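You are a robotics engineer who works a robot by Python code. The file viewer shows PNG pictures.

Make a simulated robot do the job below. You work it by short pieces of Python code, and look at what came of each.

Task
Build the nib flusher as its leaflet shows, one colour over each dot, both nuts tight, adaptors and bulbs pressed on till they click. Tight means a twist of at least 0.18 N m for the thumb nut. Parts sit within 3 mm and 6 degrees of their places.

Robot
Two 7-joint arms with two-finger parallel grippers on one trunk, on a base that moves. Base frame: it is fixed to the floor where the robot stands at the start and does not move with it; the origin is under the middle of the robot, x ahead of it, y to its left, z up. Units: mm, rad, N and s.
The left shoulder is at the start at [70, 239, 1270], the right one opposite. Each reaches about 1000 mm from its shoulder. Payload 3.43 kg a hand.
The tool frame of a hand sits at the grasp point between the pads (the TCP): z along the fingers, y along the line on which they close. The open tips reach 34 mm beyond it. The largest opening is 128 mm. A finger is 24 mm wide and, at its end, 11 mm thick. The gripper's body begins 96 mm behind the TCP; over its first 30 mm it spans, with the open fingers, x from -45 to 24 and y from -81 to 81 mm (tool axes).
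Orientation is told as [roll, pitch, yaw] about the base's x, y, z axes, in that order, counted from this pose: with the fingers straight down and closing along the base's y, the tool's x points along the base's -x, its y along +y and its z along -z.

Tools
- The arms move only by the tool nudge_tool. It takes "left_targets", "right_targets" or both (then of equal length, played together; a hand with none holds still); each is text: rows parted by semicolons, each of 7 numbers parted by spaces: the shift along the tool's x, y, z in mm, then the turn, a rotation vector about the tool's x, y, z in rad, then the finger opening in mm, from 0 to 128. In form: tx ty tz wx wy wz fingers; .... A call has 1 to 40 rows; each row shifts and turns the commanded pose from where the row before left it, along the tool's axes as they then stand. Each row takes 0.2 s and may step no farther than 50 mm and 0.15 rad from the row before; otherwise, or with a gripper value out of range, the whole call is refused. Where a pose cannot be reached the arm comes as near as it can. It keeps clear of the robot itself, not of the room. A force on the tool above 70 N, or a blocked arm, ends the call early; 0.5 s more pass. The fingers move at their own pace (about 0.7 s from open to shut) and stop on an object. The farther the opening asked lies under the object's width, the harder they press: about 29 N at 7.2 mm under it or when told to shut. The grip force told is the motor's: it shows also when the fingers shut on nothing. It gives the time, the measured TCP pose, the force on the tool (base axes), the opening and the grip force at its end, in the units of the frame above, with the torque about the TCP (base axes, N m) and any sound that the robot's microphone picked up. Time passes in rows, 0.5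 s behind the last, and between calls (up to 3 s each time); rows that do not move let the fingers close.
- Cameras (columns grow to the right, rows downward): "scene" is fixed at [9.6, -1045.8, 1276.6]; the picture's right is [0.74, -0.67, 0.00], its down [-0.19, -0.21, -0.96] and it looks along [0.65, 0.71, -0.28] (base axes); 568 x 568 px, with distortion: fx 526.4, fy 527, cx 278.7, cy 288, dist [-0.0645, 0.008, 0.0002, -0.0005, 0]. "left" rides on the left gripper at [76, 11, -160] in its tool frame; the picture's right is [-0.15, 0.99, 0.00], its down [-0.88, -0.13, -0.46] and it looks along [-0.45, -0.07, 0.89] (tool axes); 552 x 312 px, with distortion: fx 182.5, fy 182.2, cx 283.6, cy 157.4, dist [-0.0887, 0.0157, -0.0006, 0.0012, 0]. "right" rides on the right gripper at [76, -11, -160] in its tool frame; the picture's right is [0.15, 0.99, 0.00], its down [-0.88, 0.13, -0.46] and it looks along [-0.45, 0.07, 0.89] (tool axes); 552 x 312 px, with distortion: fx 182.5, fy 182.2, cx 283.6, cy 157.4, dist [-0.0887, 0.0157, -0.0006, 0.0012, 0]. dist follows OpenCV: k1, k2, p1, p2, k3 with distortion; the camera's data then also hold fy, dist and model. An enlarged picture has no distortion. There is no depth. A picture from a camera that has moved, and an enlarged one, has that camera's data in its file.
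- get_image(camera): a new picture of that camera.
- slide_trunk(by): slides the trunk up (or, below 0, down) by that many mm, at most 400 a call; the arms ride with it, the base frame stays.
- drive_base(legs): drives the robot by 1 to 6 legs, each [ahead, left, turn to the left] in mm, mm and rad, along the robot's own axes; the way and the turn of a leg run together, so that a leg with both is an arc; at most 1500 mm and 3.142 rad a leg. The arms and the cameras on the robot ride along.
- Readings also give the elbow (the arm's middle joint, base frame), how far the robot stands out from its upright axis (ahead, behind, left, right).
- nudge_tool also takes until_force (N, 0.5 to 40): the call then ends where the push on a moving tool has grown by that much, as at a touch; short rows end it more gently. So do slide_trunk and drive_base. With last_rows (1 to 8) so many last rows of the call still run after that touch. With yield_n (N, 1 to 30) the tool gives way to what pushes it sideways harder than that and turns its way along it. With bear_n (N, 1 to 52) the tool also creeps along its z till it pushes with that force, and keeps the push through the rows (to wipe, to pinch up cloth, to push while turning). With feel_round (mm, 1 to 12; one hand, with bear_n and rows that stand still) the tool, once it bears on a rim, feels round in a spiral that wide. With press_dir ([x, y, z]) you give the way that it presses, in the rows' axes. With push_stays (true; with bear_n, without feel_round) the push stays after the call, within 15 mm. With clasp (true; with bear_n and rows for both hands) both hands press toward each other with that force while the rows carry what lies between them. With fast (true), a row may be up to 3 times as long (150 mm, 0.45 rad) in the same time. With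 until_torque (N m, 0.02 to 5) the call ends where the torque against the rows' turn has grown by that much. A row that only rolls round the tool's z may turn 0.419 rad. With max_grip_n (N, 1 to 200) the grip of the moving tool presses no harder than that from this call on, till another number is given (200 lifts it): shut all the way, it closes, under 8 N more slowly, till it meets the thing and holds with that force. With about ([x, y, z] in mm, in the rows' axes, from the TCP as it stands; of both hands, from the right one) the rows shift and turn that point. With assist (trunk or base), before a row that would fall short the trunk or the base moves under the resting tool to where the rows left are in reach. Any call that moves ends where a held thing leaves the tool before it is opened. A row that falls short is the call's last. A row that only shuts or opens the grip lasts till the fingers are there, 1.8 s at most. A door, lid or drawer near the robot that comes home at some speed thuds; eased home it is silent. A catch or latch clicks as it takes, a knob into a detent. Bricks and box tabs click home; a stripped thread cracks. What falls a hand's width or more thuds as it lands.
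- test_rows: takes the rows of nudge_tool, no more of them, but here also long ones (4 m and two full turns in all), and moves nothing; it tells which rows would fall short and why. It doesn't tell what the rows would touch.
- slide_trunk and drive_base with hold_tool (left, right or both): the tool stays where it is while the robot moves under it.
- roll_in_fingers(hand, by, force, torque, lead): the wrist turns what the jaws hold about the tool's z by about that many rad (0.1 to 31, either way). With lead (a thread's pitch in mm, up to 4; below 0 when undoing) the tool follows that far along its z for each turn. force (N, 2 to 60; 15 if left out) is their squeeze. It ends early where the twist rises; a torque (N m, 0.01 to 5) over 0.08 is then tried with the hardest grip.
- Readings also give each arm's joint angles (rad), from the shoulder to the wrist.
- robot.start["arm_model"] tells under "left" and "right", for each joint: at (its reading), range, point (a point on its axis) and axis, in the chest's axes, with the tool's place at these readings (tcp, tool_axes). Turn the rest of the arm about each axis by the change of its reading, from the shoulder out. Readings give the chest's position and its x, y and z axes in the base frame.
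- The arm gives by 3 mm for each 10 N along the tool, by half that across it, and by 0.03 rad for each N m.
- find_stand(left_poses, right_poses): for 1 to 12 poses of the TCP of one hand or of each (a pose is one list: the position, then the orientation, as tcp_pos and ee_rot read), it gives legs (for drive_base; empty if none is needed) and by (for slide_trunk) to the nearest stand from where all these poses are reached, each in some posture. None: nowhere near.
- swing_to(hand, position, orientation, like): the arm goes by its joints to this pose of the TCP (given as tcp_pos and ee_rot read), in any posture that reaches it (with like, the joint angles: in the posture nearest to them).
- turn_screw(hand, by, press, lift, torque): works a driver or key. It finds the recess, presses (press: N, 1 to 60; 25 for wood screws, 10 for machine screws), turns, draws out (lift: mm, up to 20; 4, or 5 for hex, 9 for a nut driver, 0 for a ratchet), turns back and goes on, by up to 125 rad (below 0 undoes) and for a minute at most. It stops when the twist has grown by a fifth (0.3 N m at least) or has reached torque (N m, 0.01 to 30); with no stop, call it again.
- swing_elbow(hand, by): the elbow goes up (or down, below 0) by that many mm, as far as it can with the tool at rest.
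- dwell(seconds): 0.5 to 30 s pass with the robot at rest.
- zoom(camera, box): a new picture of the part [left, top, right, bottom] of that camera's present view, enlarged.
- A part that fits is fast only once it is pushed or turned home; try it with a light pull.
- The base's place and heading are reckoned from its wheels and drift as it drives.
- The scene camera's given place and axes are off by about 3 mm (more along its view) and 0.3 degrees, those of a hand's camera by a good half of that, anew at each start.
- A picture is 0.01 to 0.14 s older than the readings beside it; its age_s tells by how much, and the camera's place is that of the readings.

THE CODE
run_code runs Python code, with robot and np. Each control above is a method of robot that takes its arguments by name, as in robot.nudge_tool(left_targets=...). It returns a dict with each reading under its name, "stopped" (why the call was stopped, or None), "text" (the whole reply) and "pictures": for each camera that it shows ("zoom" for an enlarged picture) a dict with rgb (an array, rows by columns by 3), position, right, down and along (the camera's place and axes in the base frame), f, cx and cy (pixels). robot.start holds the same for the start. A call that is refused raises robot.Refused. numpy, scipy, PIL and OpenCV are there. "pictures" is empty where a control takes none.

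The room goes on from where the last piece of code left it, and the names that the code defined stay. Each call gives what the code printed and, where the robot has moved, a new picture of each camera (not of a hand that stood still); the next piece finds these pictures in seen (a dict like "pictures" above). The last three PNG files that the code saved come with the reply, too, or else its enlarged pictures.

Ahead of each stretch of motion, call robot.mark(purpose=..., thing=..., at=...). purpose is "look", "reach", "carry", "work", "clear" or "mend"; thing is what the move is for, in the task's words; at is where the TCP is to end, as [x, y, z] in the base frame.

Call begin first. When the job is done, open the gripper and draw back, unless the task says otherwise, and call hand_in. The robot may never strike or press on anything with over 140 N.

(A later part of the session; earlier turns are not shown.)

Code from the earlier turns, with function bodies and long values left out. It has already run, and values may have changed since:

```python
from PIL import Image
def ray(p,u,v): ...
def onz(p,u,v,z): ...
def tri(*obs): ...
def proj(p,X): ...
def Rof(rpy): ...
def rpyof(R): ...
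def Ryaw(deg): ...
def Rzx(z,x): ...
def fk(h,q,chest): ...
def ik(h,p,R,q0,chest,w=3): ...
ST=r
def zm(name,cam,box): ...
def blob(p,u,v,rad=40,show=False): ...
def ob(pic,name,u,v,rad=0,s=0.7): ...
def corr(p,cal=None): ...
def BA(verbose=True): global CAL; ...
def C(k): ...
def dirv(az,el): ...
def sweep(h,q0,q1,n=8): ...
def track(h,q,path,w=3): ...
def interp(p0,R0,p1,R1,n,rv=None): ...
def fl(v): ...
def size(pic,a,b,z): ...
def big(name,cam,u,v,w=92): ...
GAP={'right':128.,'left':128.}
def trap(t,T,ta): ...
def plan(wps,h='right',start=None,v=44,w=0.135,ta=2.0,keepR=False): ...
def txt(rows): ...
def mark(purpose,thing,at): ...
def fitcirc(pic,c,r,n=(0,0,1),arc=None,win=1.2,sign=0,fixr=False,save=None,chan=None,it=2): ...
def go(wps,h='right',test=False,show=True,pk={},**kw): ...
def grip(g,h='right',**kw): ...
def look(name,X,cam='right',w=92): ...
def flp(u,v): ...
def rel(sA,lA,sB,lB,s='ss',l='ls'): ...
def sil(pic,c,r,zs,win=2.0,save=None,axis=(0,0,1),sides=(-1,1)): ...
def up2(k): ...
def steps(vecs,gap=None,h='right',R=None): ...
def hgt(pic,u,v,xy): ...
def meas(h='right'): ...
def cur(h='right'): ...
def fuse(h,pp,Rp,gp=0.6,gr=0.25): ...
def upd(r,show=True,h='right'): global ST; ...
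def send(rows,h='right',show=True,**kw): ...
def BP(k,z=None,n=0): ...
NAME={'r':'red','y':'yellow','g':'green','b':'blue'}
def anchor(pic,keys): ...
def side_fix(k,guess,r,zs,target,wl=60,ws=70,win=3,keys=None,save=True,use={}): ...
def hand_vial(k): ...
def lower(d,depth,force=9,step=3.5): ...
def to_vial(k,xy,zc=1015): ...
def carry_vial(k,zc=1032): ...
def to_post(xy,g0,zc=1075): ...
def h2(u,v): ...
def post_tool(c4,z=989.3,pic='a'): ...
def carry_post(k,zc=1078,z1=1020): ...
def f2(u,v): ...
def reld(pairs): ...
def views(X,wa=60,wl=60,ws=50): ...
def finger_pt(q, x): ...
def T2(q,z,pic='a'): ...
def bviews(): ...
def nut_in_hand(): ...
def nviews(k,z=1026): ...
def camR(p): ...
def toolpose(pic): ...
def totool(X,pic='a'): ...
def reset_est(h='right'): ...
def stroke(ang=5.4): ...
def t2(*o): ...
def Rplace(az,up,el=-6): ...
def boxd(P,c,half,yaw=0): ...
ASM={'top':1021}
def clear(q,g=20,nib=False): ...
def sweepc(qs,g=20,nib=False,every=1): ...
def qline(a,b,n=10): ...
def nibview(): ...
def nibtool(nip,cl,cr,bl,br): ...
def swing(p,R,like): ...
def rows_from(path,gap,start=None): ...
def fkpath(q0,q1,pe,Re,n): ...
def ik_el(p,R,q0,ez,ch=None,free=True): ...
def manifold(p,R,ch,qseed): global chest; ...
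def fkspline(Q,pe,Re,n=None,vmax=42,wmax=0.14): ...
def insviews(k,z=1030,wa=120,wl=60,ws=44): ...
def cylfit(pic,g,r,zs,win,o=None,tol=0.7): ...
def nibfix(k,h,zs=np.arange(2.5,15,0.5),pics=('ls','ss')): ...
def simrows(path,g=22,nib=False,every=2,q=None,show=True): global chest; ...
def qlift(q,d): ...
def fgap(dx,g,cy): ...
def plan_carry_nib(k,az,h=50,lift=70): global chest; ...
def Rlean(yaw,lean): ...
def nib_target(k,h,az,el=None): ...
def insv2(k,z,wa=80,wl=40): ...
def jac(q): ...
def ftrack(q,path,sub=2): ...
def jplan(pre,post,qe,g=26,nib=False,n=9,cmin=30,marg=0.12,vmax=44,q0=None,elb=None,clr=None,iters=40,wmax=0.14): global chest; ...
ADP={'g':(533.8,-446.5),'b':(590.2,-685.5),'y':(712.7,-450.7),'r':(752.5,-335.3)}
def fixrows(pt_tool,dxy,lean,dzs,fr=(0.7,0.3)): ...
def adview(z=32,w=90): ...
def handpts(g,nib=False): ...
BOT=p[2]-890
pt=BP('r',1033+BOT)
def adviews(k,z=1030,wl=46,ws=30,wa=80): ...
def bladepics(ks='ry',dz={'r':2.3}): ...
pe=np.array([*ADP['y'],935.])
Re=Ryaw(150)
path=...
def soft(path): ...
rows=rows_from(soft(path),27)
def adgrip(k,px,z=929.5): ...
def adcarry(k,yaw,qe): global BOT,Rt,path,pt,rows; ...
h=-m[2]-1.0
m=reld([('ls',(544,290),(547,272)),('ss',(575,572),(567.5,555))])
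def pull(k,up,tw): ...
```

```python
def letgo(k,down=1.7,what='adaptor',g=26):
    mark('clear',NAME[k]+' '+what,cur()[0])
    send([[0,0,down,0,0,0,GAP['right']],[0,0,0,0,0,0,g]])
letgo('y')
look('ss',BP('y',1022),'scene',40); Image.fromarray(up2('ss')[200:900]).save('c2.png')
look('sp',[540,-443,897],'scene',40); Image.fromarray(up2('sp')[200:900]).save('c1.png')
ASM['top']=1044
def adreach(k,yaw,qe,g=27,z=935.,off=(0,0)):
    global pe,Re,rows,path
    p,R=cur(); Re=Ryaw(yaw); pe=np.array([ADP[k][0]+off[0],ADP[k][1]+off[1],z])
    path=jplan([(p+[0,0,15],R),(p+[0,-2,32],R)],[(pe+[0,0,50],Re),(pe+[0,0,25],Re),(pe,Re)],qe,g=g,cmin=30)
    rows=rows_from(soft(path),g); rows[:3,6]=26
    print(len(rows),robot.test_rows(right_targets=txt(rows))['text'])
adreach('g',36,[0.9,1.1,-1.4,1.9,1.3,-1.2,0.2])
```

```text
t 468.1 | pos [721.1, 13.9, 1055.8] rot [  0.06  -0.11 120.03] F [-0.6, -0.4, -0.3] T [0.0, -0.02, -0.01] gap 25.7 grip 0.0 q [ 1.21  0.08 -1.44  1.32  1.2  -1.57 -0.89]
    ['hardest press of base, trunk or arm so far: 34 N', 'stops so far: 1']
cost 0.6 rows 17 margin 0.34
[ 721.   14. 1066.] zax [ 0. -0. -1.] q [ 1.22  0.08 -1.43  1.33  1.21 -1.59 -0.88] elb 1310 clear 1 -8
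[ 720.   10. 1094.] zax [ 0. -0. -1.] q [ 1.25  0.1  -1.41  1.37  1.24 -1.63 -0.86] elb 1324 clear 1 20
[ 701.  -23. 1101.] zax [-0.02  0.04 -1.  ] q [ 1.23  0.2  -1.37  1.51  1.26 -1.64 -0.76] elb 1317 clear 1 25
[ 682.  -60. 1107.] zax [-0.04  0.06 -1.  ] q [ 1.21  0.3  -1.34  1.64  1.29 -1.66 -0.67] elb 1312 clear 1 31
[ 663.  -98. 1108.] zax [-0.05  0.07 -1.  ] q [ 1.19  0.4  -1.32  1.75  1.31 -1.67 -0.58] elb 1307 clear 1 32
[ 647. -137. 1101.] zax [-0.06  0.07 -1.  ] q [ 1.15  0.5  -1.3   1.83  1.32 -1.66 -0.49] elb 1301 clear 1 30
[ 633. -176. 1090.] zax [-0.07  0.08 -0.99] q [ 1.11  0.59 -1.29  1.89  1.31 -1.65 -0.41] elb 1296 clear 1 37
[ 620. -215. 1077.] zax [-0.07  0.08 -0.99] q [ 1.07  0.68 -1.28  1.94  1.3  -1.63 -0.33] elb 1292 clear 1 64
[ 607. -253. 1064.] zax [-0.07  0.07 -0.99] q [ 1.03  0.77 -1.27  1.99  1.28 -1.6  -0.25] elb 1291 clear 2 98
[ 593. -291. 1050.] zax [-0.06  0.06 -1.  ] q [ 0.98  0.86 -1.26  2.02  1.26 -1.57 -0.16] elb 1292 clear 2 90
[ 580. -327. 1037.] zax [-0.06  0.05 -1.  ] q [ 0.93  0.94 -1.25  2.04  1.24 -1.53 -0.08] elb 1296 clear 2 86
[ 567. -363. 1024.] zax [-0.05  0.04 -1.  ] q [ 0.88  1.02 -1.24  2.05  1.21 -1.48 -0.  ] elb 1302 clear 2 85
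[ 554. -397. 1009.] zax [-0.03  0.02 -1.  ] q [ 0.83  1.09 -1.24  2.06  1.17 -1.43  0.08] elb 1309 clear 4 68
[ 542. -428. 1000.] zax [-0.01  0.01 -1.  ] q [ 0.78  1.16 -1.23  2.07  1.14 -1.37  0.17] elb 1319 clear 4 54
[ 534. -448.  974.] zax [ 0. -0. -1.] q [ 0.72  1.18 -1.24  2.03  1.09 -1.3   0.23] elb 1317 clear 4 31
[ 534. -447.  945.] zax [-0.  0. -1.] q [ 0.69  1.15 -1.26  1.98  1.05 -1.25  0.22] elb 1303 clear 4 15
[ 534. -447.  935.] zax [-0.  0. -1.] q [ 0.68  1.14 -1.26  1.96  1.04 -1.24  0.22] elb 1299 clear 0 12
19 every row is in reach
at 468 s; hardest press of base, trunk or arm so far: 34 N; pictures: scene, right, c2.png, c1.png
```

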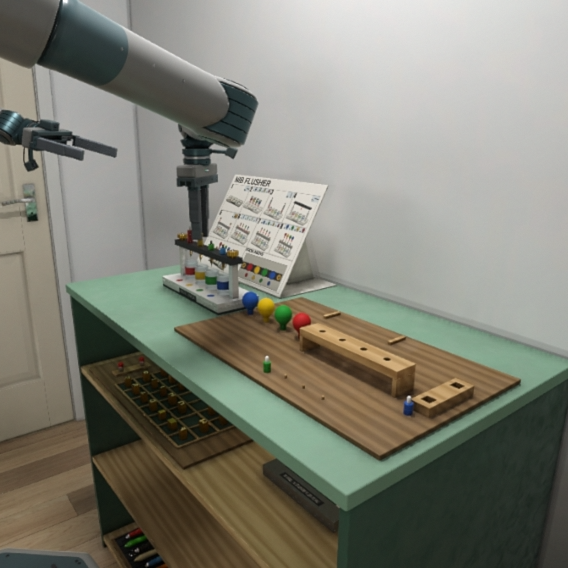

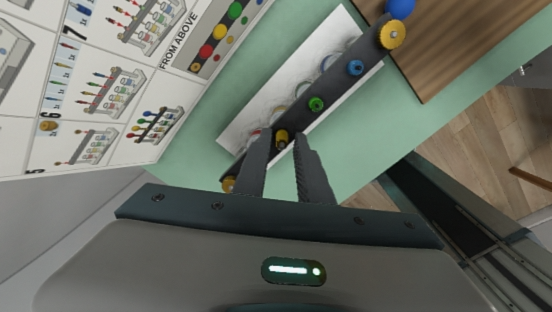

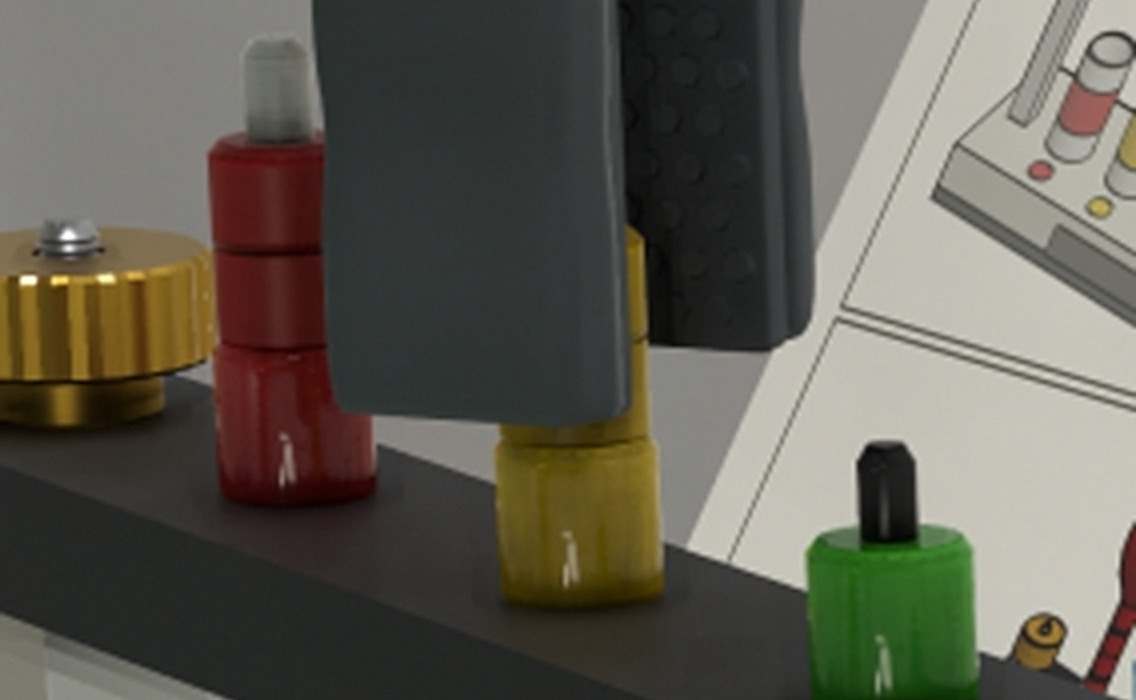

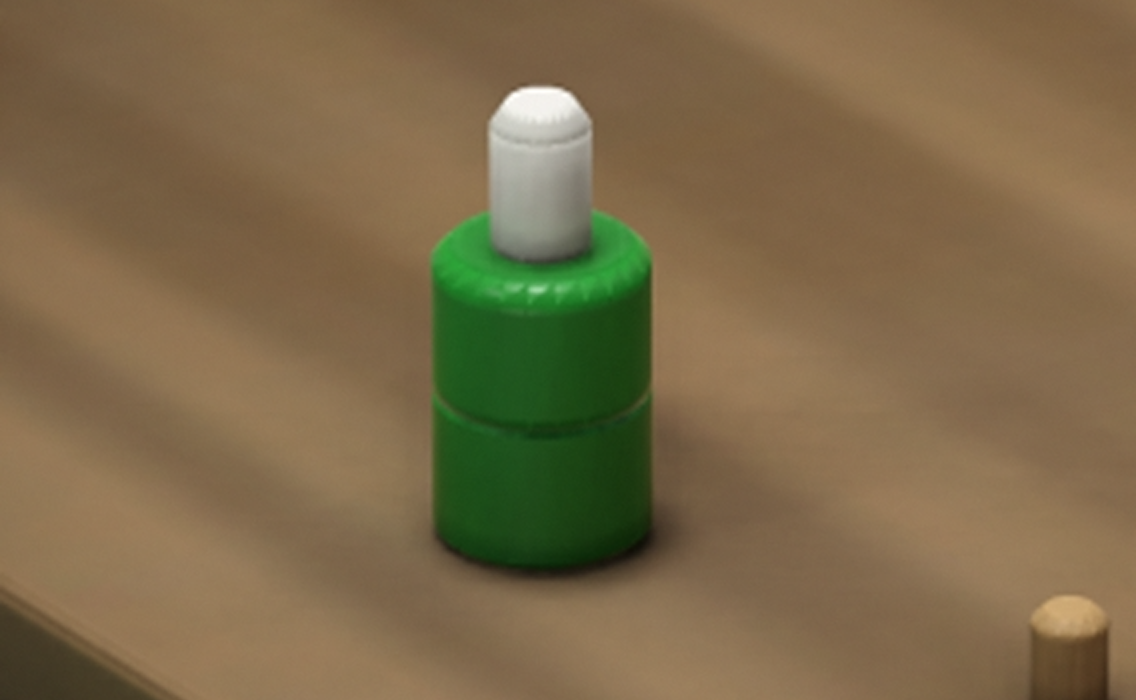

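```python
mark('reach','green adaptor',pe)
send(rows)
print(cur()[0]-pe, ST['right_elbow'])
adview()
look('adb',[*ADP['b'],900],w=110); Image.fromarray(up2('adb')).save('c2.png')
```

```text
t 472.3 | pos [535.3, -448.1, 934.4] rot [ 0.11  0.06 35.92] F [-0.1, -0.1, 0.0] T [0.03, 0.01, -0.02] gap 26.7 grip 0.0 q [ 0.68  1.13 -1.25  1.96  1.03 -1.24  0.22]
    ['hardest press of base, trunk or arm so far: 34 N', 'stops so far: 1']
[ 1.12 -0.91 -0.42] [303.6, -665.4, 1294.3]
at 472 s; hardest press of base, trunk or arm so far: 34 N; pictures: scene, right, c1.png, c2.png
```

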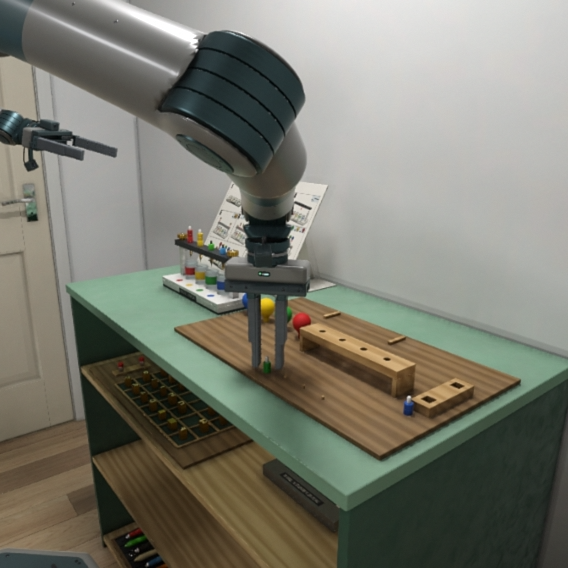

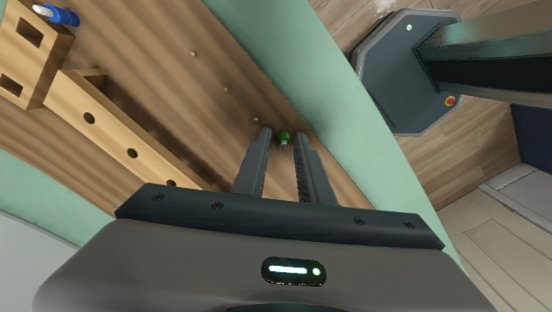

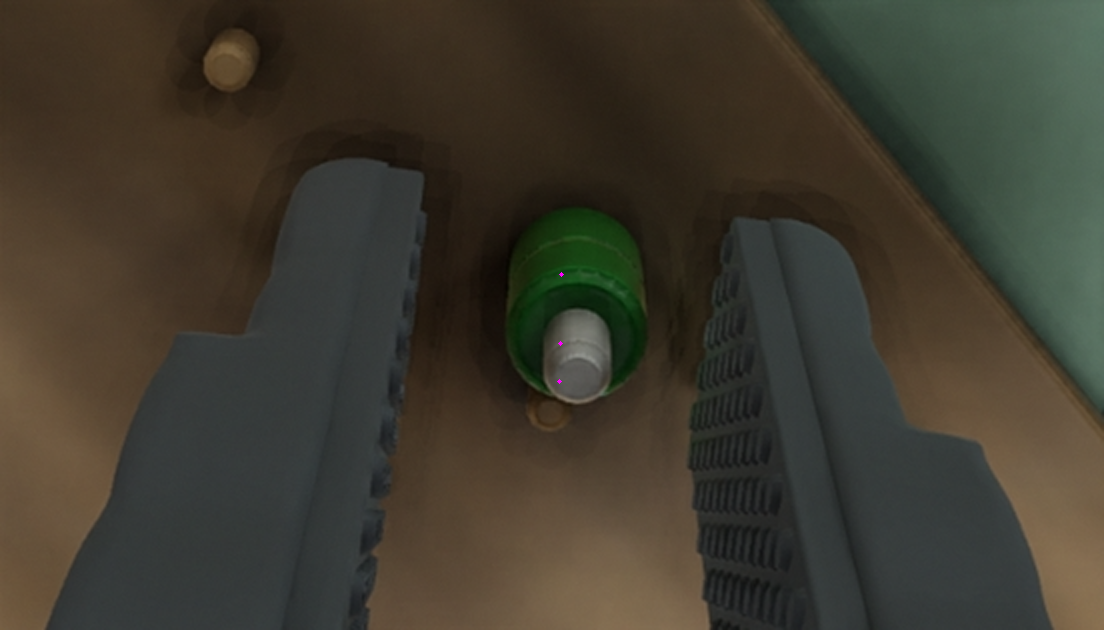

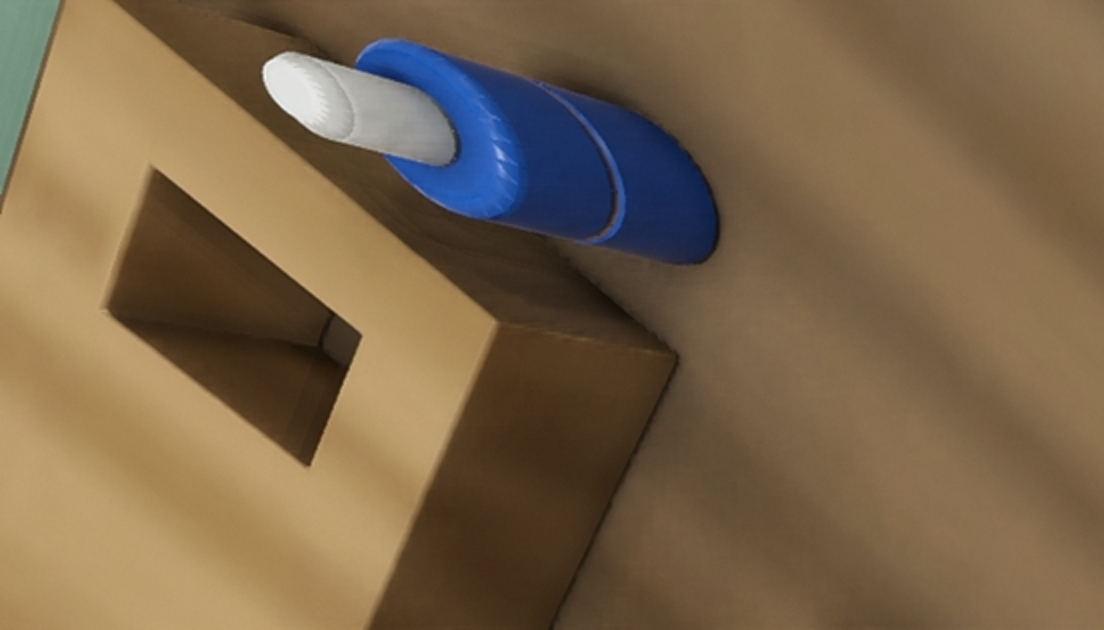

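```python
c=C('adb'); cb=onz(c,*h2(678,355),890); print('corner',cb,[onz(c,*h2(497,322),z).round(1) for z in (903,905,907,909)])
print('edge',onz(c,*h2(553,243),890),'nipple',onz(c,*h2(296,85),916.3))
adgrip('g',(577,379))
ASM['top']=1030
adcarry('g',122,[1.25,0.2,-1.45,1.45,1.25,-1.58,-0.9])
```

```text
corner [ 603.04 -678.19  890.  ] [array([ 604.8, -680.5,  903. ]), array([ 603.5, -678.6,  905. ]), array([ 602.2, -676.7,  907. ]), array([ 600.8, -674.8,  909. ])]
edge [ 601.44 -690.16  890.  ] nipple [ 588.86 -684.57  916.3 ]
[ 0.5   1.46 18.04]
t 473.6 | pos [534.8, -446.7, 927.7] rot [ 0.17  0.23 36.04] F [0.2, -0.2, 0.5] T [-0.01, 0.01, -0.01] gap 12.1 grip 29.2 q [ 0.67  1.13 -1.26  1.95  1.03 -1.24  0.22]
    ['hardest press of base, trunk or arm so far: 34 N', 'stops so far: 1']
cost 0.49 rows 16 margin 0.36
[ 534. -446.  938.] zax [-0.  0. -1.] q [ 0.68  1.14 -1.25  1.96  1.04 -1.26  0.22] elb 1298 clear 4 -5
[ 534. -447.  967.] zax [-0. -0. -1.] q [ 0.71  1.17 -1.23  2.02  1.07 -1.3   0.24] elb 1311 clear 4 14
[ 546. -421.  985.] zax [-0.01  0.04 -1.  ] q [ 0.76  1.13 -1.22  2.03  1.13 -1.33  0.15] elb 1309 clear 4 39
[ 561. -388.  998.] zax [-0.01  0.09 -1.  ] q [ 0.8   1.08 -1.22  2.02  1.17 -1.36  0.05] elb 1302 clear 4 66
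[ 576. -353. 1011.] zax [-0.02  0.12 -0.99] q [ 0.85  1.01 -1.22  2.01  1.21 -1.39 -0.05] elb 1295 clear 2 75
[ 591. -319. 1023.] zax [-0.03  0.15 -0.99] q [ 0.89  0.94 -1.22  1.99  1.24 -1.42 -0.14] elb 1289 clear 2 73
[ 605. -285. 1036.] zax [-0.05  0.17 -0.98] q [ 0.94  0.87 -1.23  1.96  1.27 -1.45 -0.23] elb 1285 clear 2 77
[ 618. -251. 1049.] zax [-0.06  0.17 -0.98] q [ 0.99  0.79 -1.24  1.93  1.3  -1.49 -0.32] elb 1284 clear 2 82
[ 632. -217. 1063.] zax [-0.07  0.17 -0.98] q [ 1.03  0.7  -1.25  1.89  1.32 -1.53 -0.41] elb 1285 clear 1 60
[ 645. -183. 1076.] zax [-0.08  0.16 -0.98] q [ 1.08  0.62 -1.27  1.84  1.33 -1.57 -0.51] elb 1290 clear 1 34
[ 662. -147. 1089.] zax [-0.08  0.13 -0.99] q [ 1.13  0.52 -1.29  1.77  1.33 -1.59 -0.6 ] elb 1298 clear 1 28
[ 680. -110. 1096.] zax [-0.06  0.11 -0.99] q [ 1.17  0.42 -1.32  1.68  1.32 -1.61 -0.7 ] elb 1305 clear 1 32
[ 700.  -76. 1103.] zax [-0.03  0.06 -1.  ] q [ 1.22  0.32 -1.35  1.59  1.29 -1.63 -0.8 ] elb 1317 clear 1 36
[ 716.  -48. 1107.] zax [-0.  0. -1.] q [ 1.26  0.23 -1.39  1.49  1.27 -1.65 -0.9 ] elb 1330 clear 1 40
[ 717.  -40. 1080.] zax [-0.  0. -1.] q [ 1.23  0.2  -1.42  1.45  1.23 -1.61 -0.91] elb 1317 clear 1 13
[ 717.  -40. 1071.] zax [ 0.  0. -1.] q [ 1.22  0.2  -1.42  1.44  1.22 -1.6  -0.92] elb 1312 clear 1 3
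18 every row is in reach
at 474 s; hardest press of base, trunk or arm so far: 34 N; pictures: scene, right, c1.png
```

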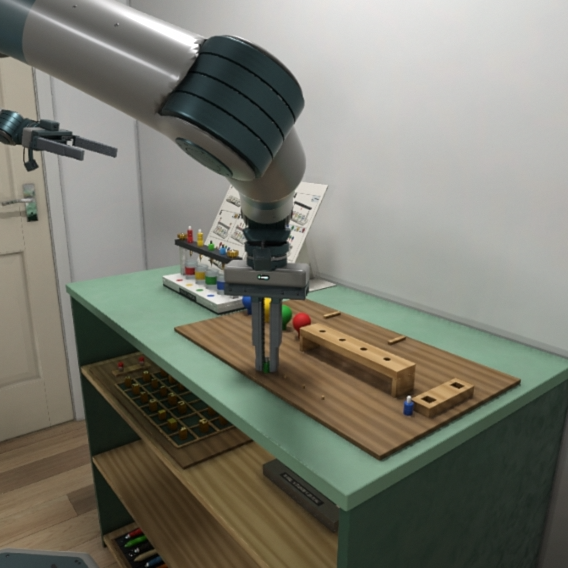

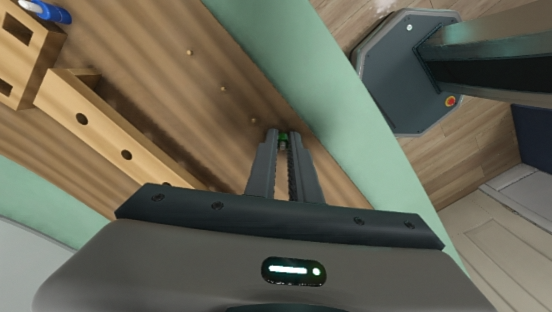

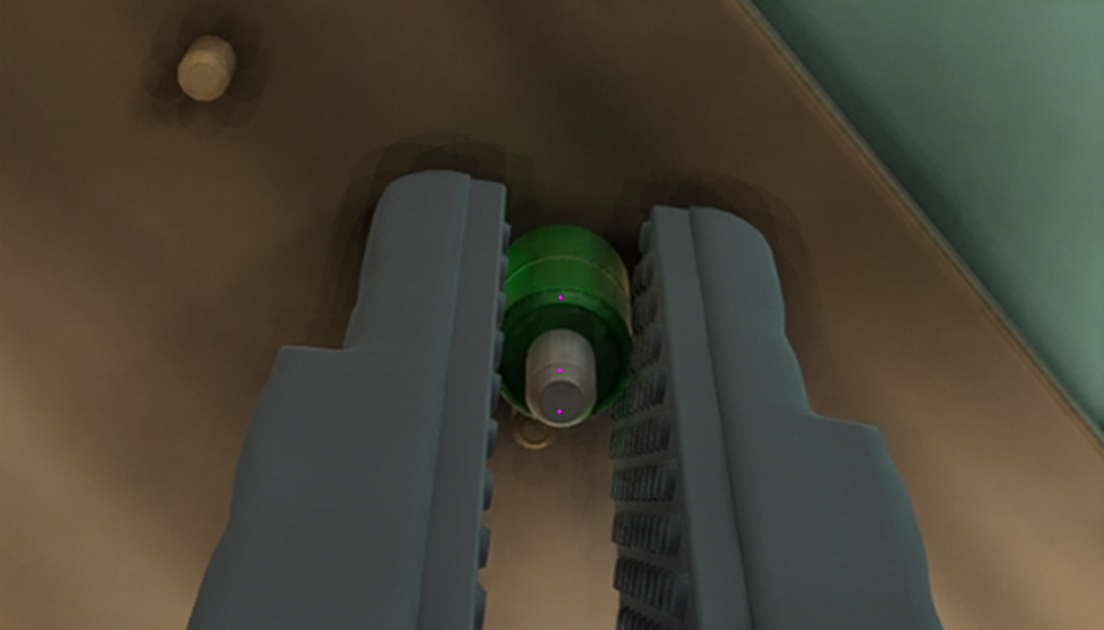

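```python
mark('carry','green adaptor',BP('g',1017+BOT))
send(rows)
print(cur()[0]-pt)
adviews('g',1027,wl=46)
```

```text
t 478.3 | pos [715.1, -40.5, 1071.5] rot [ -0.29   0.   122.1 ] F [-0.2, -1.2, -0.3] T [-0.01, -0.01, -0.03] gap 12.1 grip 29.1 q [ 1.22  0.21 -1.42  1.47  1.22 -1.6  -0.91]
    ['hardest press of base, trunk or arm so far: 34 N', 'stops so far: 1']
[-1.05 -0.32  0.63]
at 478 s; hardest press of base, trunk or arm so far: 34 N; pictures: scene, right, c1.png, c2.png, c3.png
```

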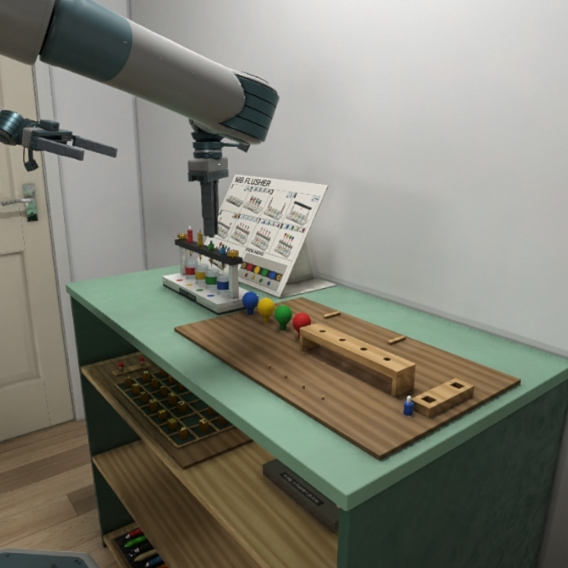

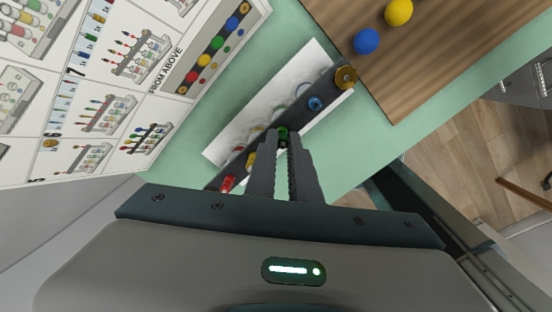

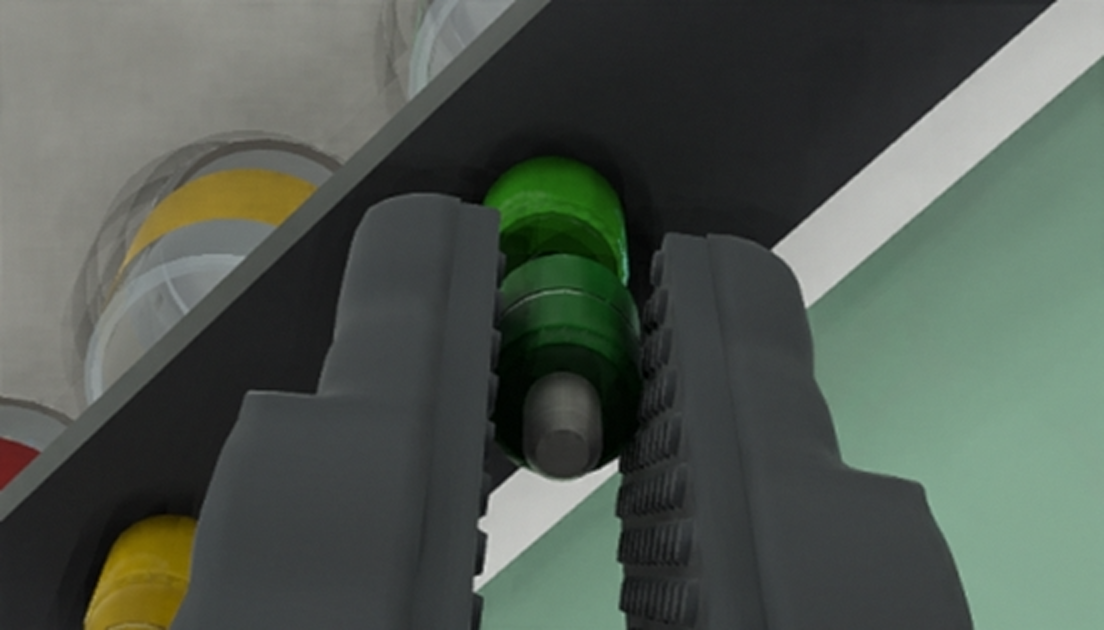

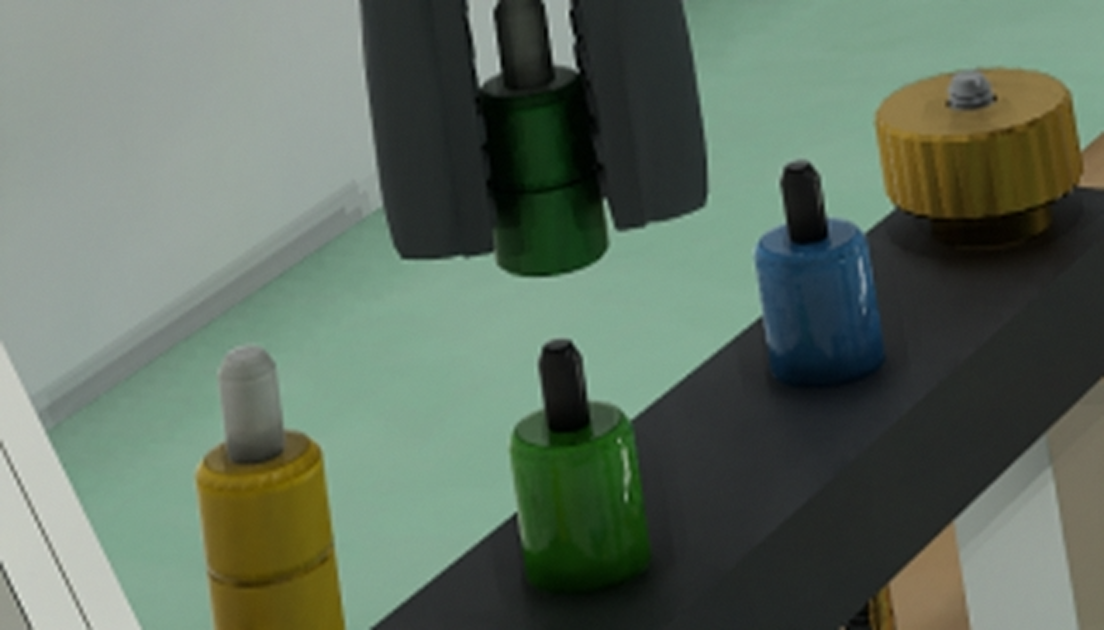

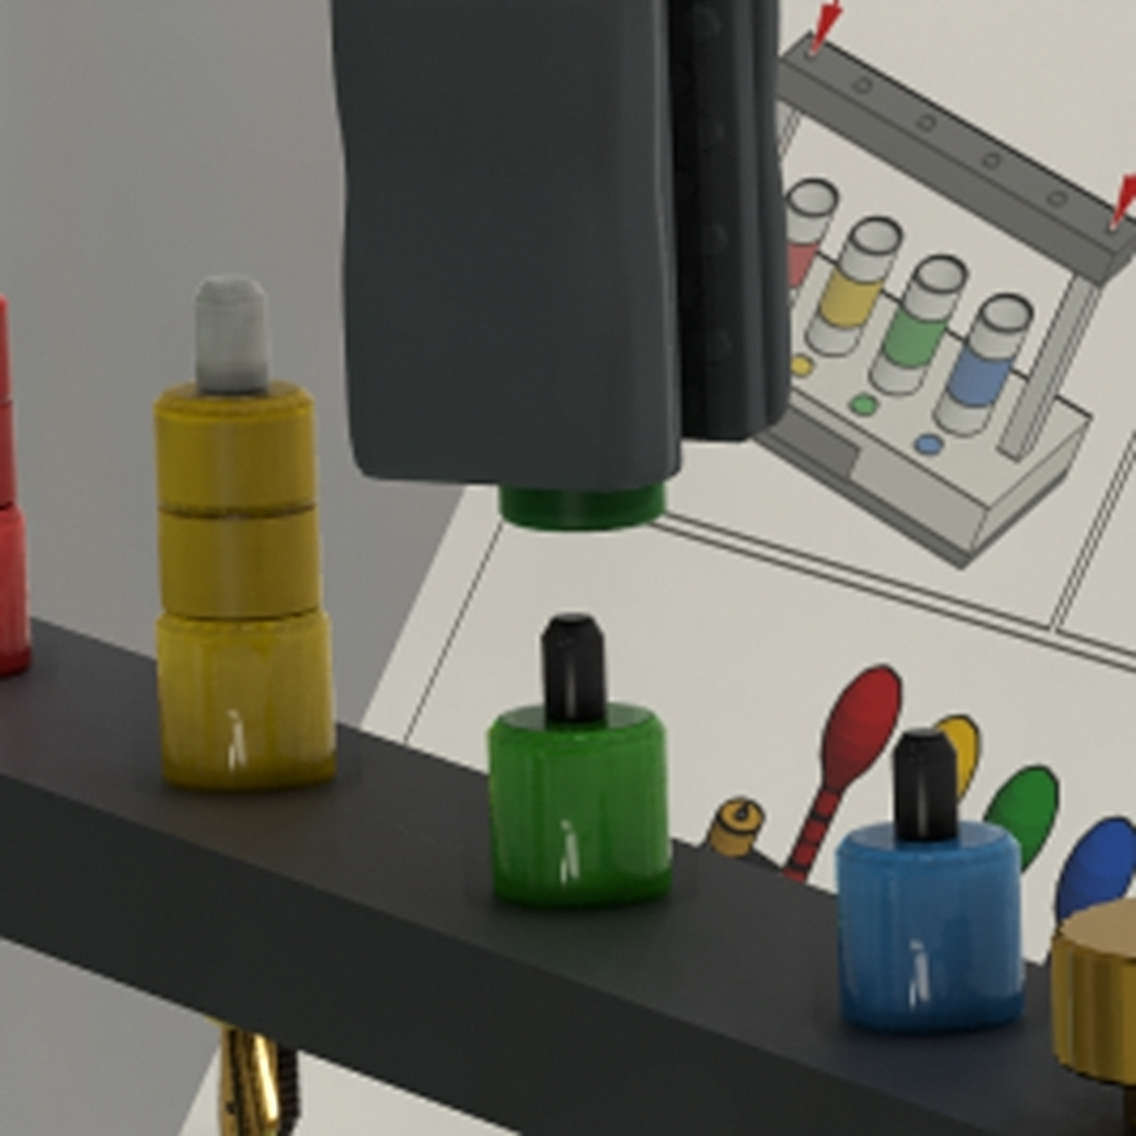

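```python
m=reld([('ls',(559,345),(552.5,253)),('ss',(573,619),(582.5,514))])
h=-m[2]-1.0
send(steps([[m[0]*.7,m[1]*.7,-h*.35],[m[0]*.3,m[1]*.3,-h*.4],[0,0,-h*.25]]),until_force=3)
adviews('g',1025,wl=42)
```

```text
target [ 716.59  -40.24 1023.88] [0.2, 0.2] held [ 716.72  -41.99 1032.54] [0.1, 0.1] move [-0.13  1.75 -8.66]
t 479.3 | pos [716.3, -38.1, 1064.3] rot [ -0.29   0.   122.1 ] F [0.1, 0.3, 1.1] T [0.02, -0.04, 0.01] gap 12.1 grip 28.9 q [ 1.21  0.21 -1.42  1.46  1.21 -1.59 -0.91]
    ['hardest press of base, trunk or arm so far: 34 N', 'stops so far: 1']
at 479 s; hardest press of base, trunk or arm so far: 34 N; pictures: scene, right, c1.png, c2.png, c3.png
```

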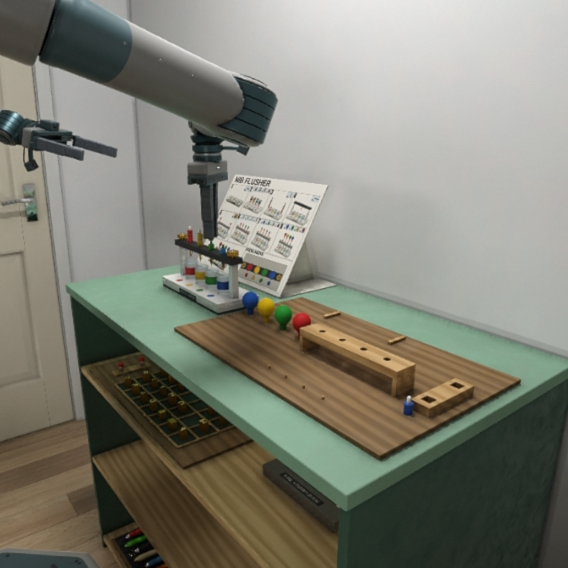

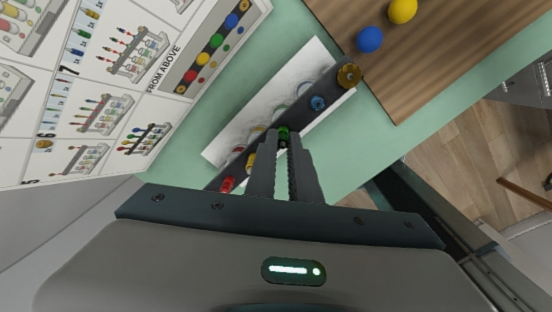

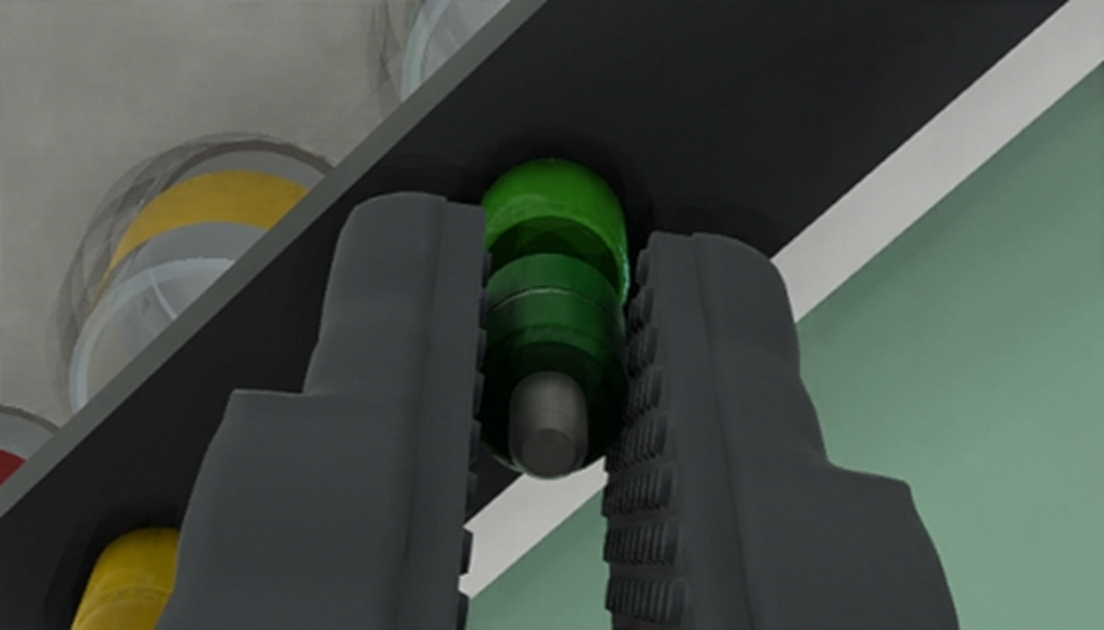

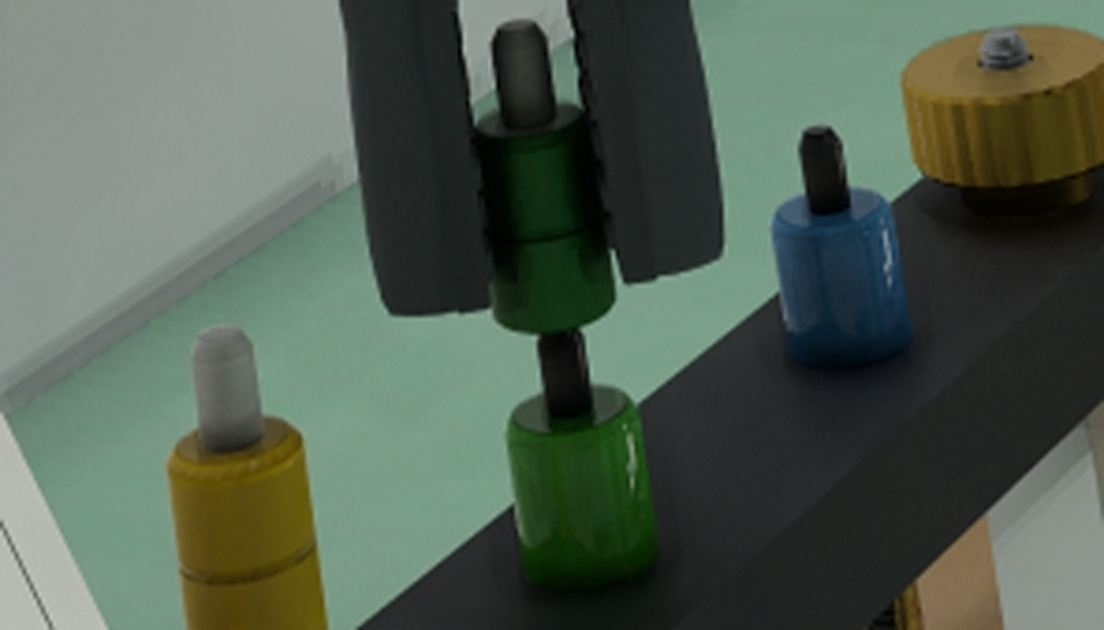

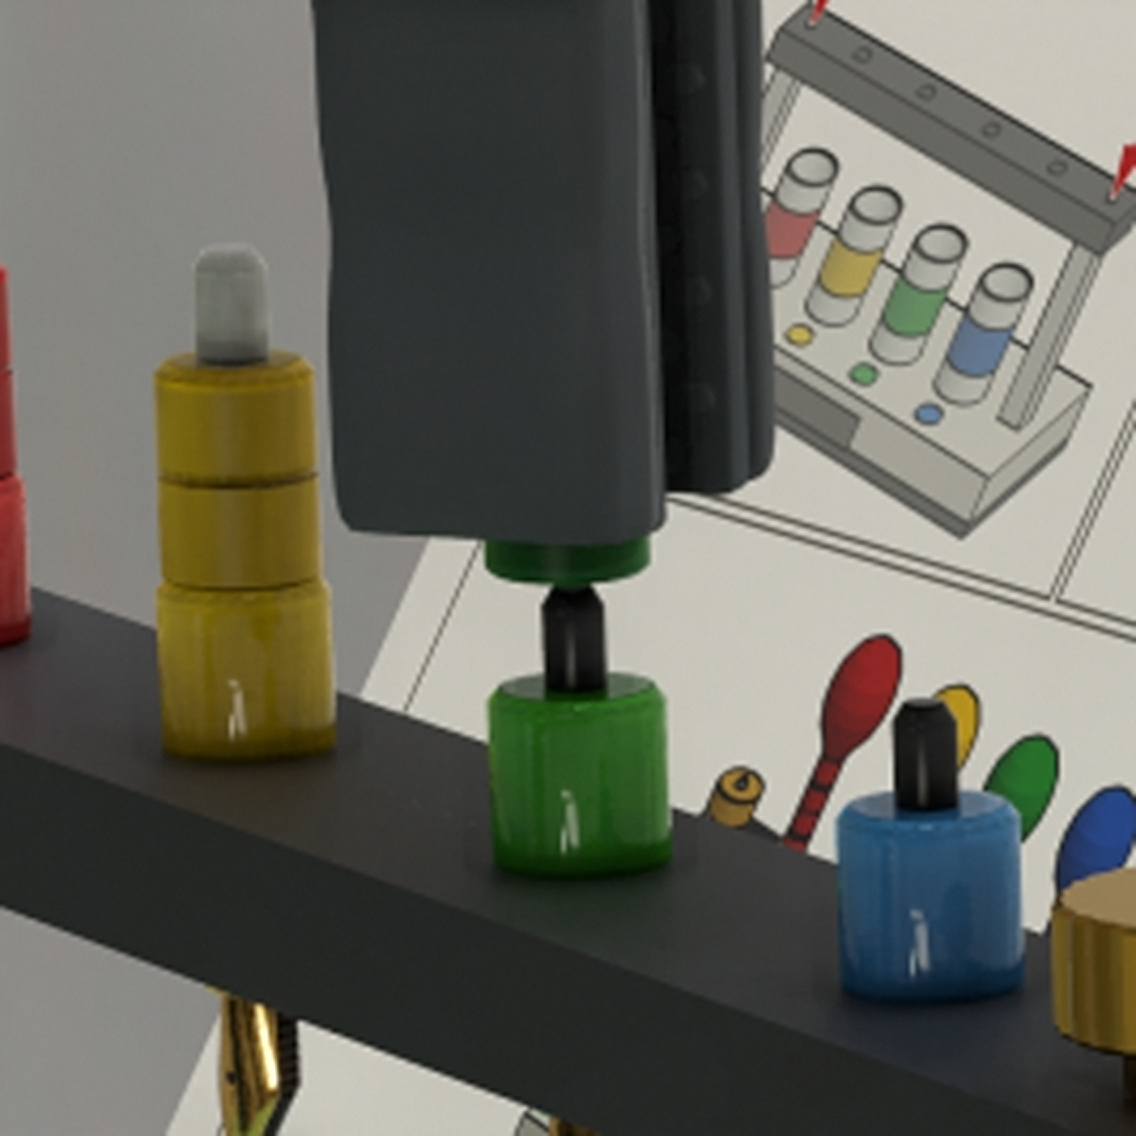

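```python
m=reld([('ls',(559.5,324),(554,309)),('ss',(573,588),(568,568))])
mark('work','green adaptor',cur()[0]-[0,0,9.5])
r=send(steps([[m[0]*.8,m[1]*.8,-1]]+[[0,0,-2.5]]*3+[[0,0,-2]]*4),until_force=20)
if 'snap' in r['text']: pull('g',9.2,-31)
else: adviews('g',1020,wl=46)
```

```text
target [ 716.57  -40.23 1023.86] [0.3, 0.3] held [ 716.6   -39.66 1025.42] [0.1, 0.1] move [-0.04 -0.57 -1.56]
t 481.2 | pos [716.0, -38.9, 1054.5] rot [ -0.29   0.06 122.27] F [-1.0, -0.7, 16.3] T [-0.03, 0.07, 0.02] gap 12.1 grip 29.4 q [ 1.19  0.2  -1.43  1.44  1.19 -1.57 -0.92]
    ['heard: snap', 'hardest press of base, trunk or arm so far: 34 N', 'stops so far: 1']
t 482.5 | pos [717.0, -38.9, 1057.0] rot [ 0.06 -0.11 91.33] F [-0.4, 0.4, -0.7] T [0.0, 0.05, -0.01] gap 12.1 grip 29.1 q [ 1.17  0.2  -1.38  1.44  1.16 -1.62 -0.4 ]
    ['hardest press of base, trunk or arm so far: 34 N', 'stops so far: 1']
bsg view az 235.1 el 13.6
blg view az 120.1 el 24.1
at 483 s; hardest press of base, trunk or arm so far: 34 N; pictures: scene, right, c1.png, c2.png
```

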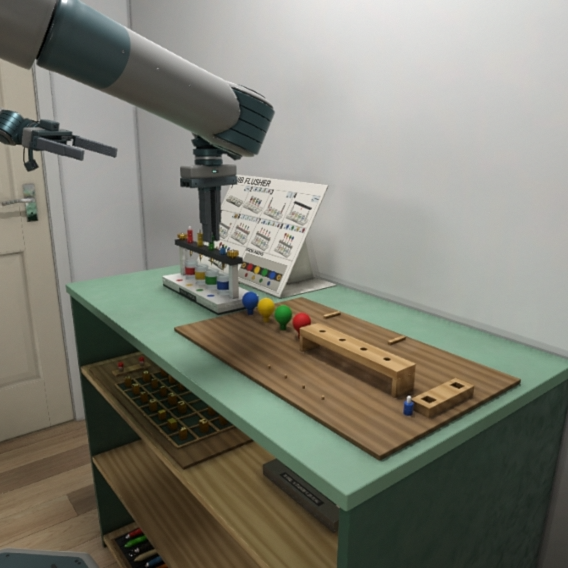

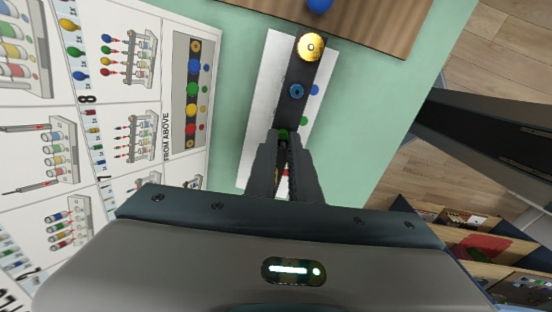

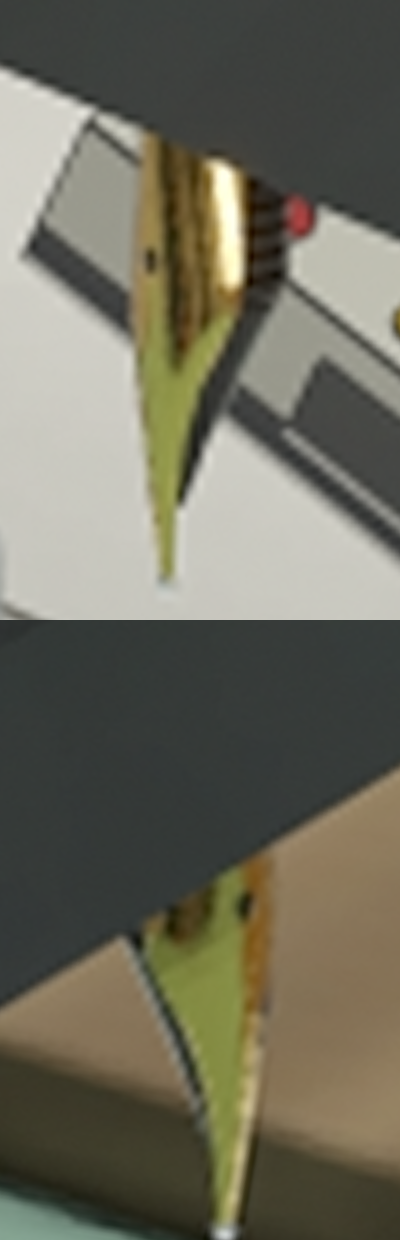

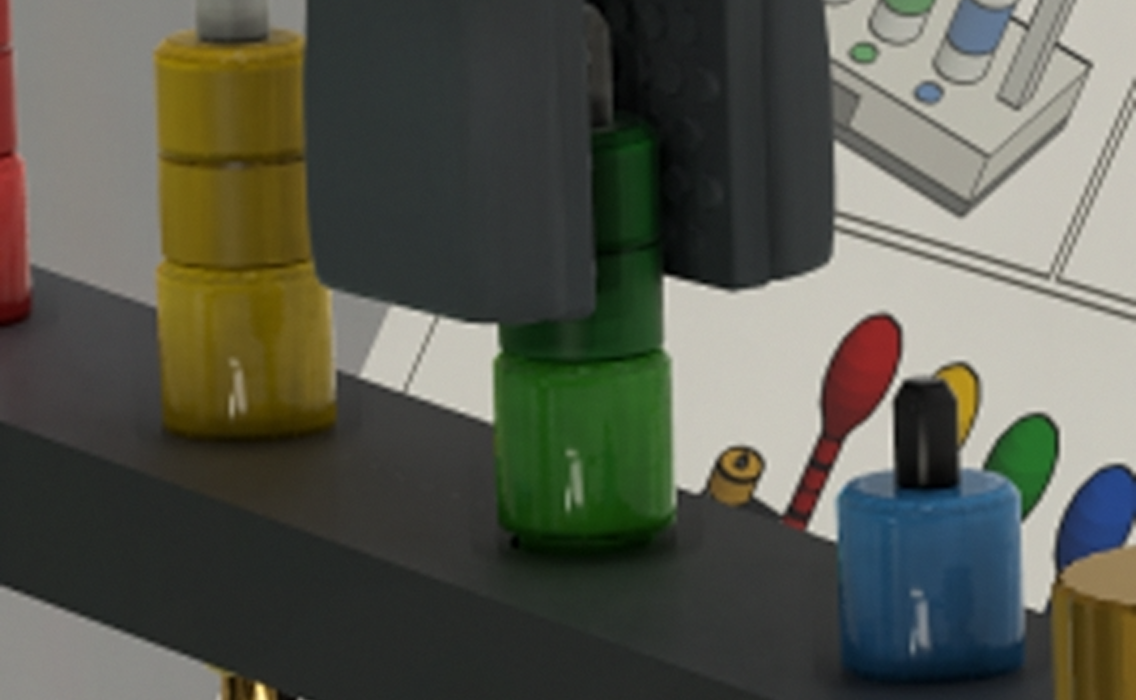

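```python
letgo('g',1.4)
look('ss',BP('g',1022),'scene',40); Image.fromarray(up2('ss')[200:900]).save('c2.png')
ASM['top']=1044; ADP['b']=(589.5,-685.0)
adreach('b',-6.5,[0.9,1.3,-1.4,1.3,1.3,-1.1,0.2],z=944.,off=(-4.5,0.5))
```

```text
t 483.2 | pos [715.9, -38.7, 1054.6] rot [ 0.06  0.   91.21] F [0.3, -0.8, 0.3] T [-0.02, -0.01, -0.04] gap 25.7 grip 0.0 q [ 1.17  0.2  -1.38  1.44  1.16 -1.62 -0.4 ]
    ['hardest press of base, trunk or arm so far: 34 N', 'stops so far: 1']
cost 0.83 rows 20 margin 0.32
[ 716.  -39. 1065.] zax [-0.  0. -1.] q [ 1.18  0.2  -1.37  1.46  1.17 -1.63 -0.39] elb 1295 clear 1 4
[ 716.  -44. 1093.] zax [-0.  0. -1.] q [ 1.21  0.21 -1.35  1.49  1.21 -1.67 -0.37] elb 1309 clear 1 20
[ 717.  -85. 1100.] zax [-0.04  0.03 -1.  ] q [ 1.2   0.3  -1.31  1.54  1.25 -1.68 -0.34] elb 1309 clear 1 27
[ 716. -127. 1101.] zax [-0.07  0.05 -1.  ] q [ 1.18  0.39 -1.27  1.57  1.29 -1.69 -0.31] elb 1307 clear 1 28
[ 714. -170. 1101.] zax [-0.09  0.07 -0.99] q [ 1.16  0.48 -1.24  1.6   1.32 -1.69 -0.28] elb 1306 clear 1 30
[ 710. -212. 1096.] zax [-0.11  0.09 -0.99] q [ 1.13  0.56 -1.21  1.62  1.35 -1.68 -0.24] elb 1303 clear 1 42
[ 705. -254. 1089.] zax [-0.12  0.11 -0.99] q [ 1.1   0.65 -1.19  1.63  1.37 -1.66 -0.21] elb 1302 clear 1 75
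[ 698. -296. 1081.] zax [-0.13  0.13 -0.98] q [ 1.07  0.73 -1.17  1.64  1.39 -1.64 -0.18] elb 1302 clear 2 103
[ 690. -337. 1073.] zax [-0.13  0.14 -0.98] q [ 1.04  0.8  -1.15  1.64  1.4  -1.62 -0.14] elb 1303 clear 2 95
[ 681. -378. 1064.] zax [-0.13  0.15 -0.98] q [ 1.01  0.88 -1.13  1.64  1.41 -1.59 -0.1 ] elb 1306 clear 2 86
[ 672. -419. 1056.] zax [-0.12  0.15 -0.98] q [ 0.97  0.95 -1.11  1.63  1.42 -1.56 -0.07] elb 1311 clear 2 81
[ 661. -460. 1048.] zax [-0.11  0.15 -0.98] q [ 0.94  1.02 -1.1   1.62  1.43 -1.52 -0.03] elb 1317 clear 3 80
[ 649. -500. 1040.] zax [-0.09  0.14 -0.99] q [ 0.9   1.08 -1.09  1.6   1.43 -1.48  0.01] elb 1324 clear 3 73
[ 636. -541. 1032.] zax [-0.08  0.12 -0.99] q [ 0.87  1.14 -1.08  1.59  1.43 -1.44  0.06] elb 1332 clear 3 65
[ 623. -581. 1024.] zax [-0.06  0.1  -0.99] q [ 0.83  1.2  -1.08  1.56  1.43 -1.39  0.1 ] elb 1340 clear 3 57
[ 609. -620. 1014.] zax [-0.04  0.07 -1.  ] q [ 0.79  1.25 -1.08  1.53  1.42 -1.33  0.15] elb 1348 clear 3 48
[ 594. -660. 1007.] zax [-0.02  0.03 -1.  ] q [ 0.75  1.3  -1.08  1.51  1.41 -1.26  0.21] elb 1358 clear 3 45
[ 585. -686.  983.] zax [ 0. -0. -1.] q [ 0.7   1.31 -1.09  1.46  1.4  -1.18  0.25] elb 1355 clear 3 28
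[ 585. -684.  954.] zax [-0.  0. -1.] q [ 0.67  1.27 -1.11  1.41  1.39 -1.13  0.23] elb 1340 clear 4 14
[ 585. -684.  944.] zax [ 0.  0. -1.] q [ 0.67  1.26 -1.11  1.39  1.38 -1.12  0.23] elb 1335 clear 4 12
22 every row is in reach
at 483 s; hardest press of base, trunk or arm so far: 34 N; pictures: scene, right, c2.png
```

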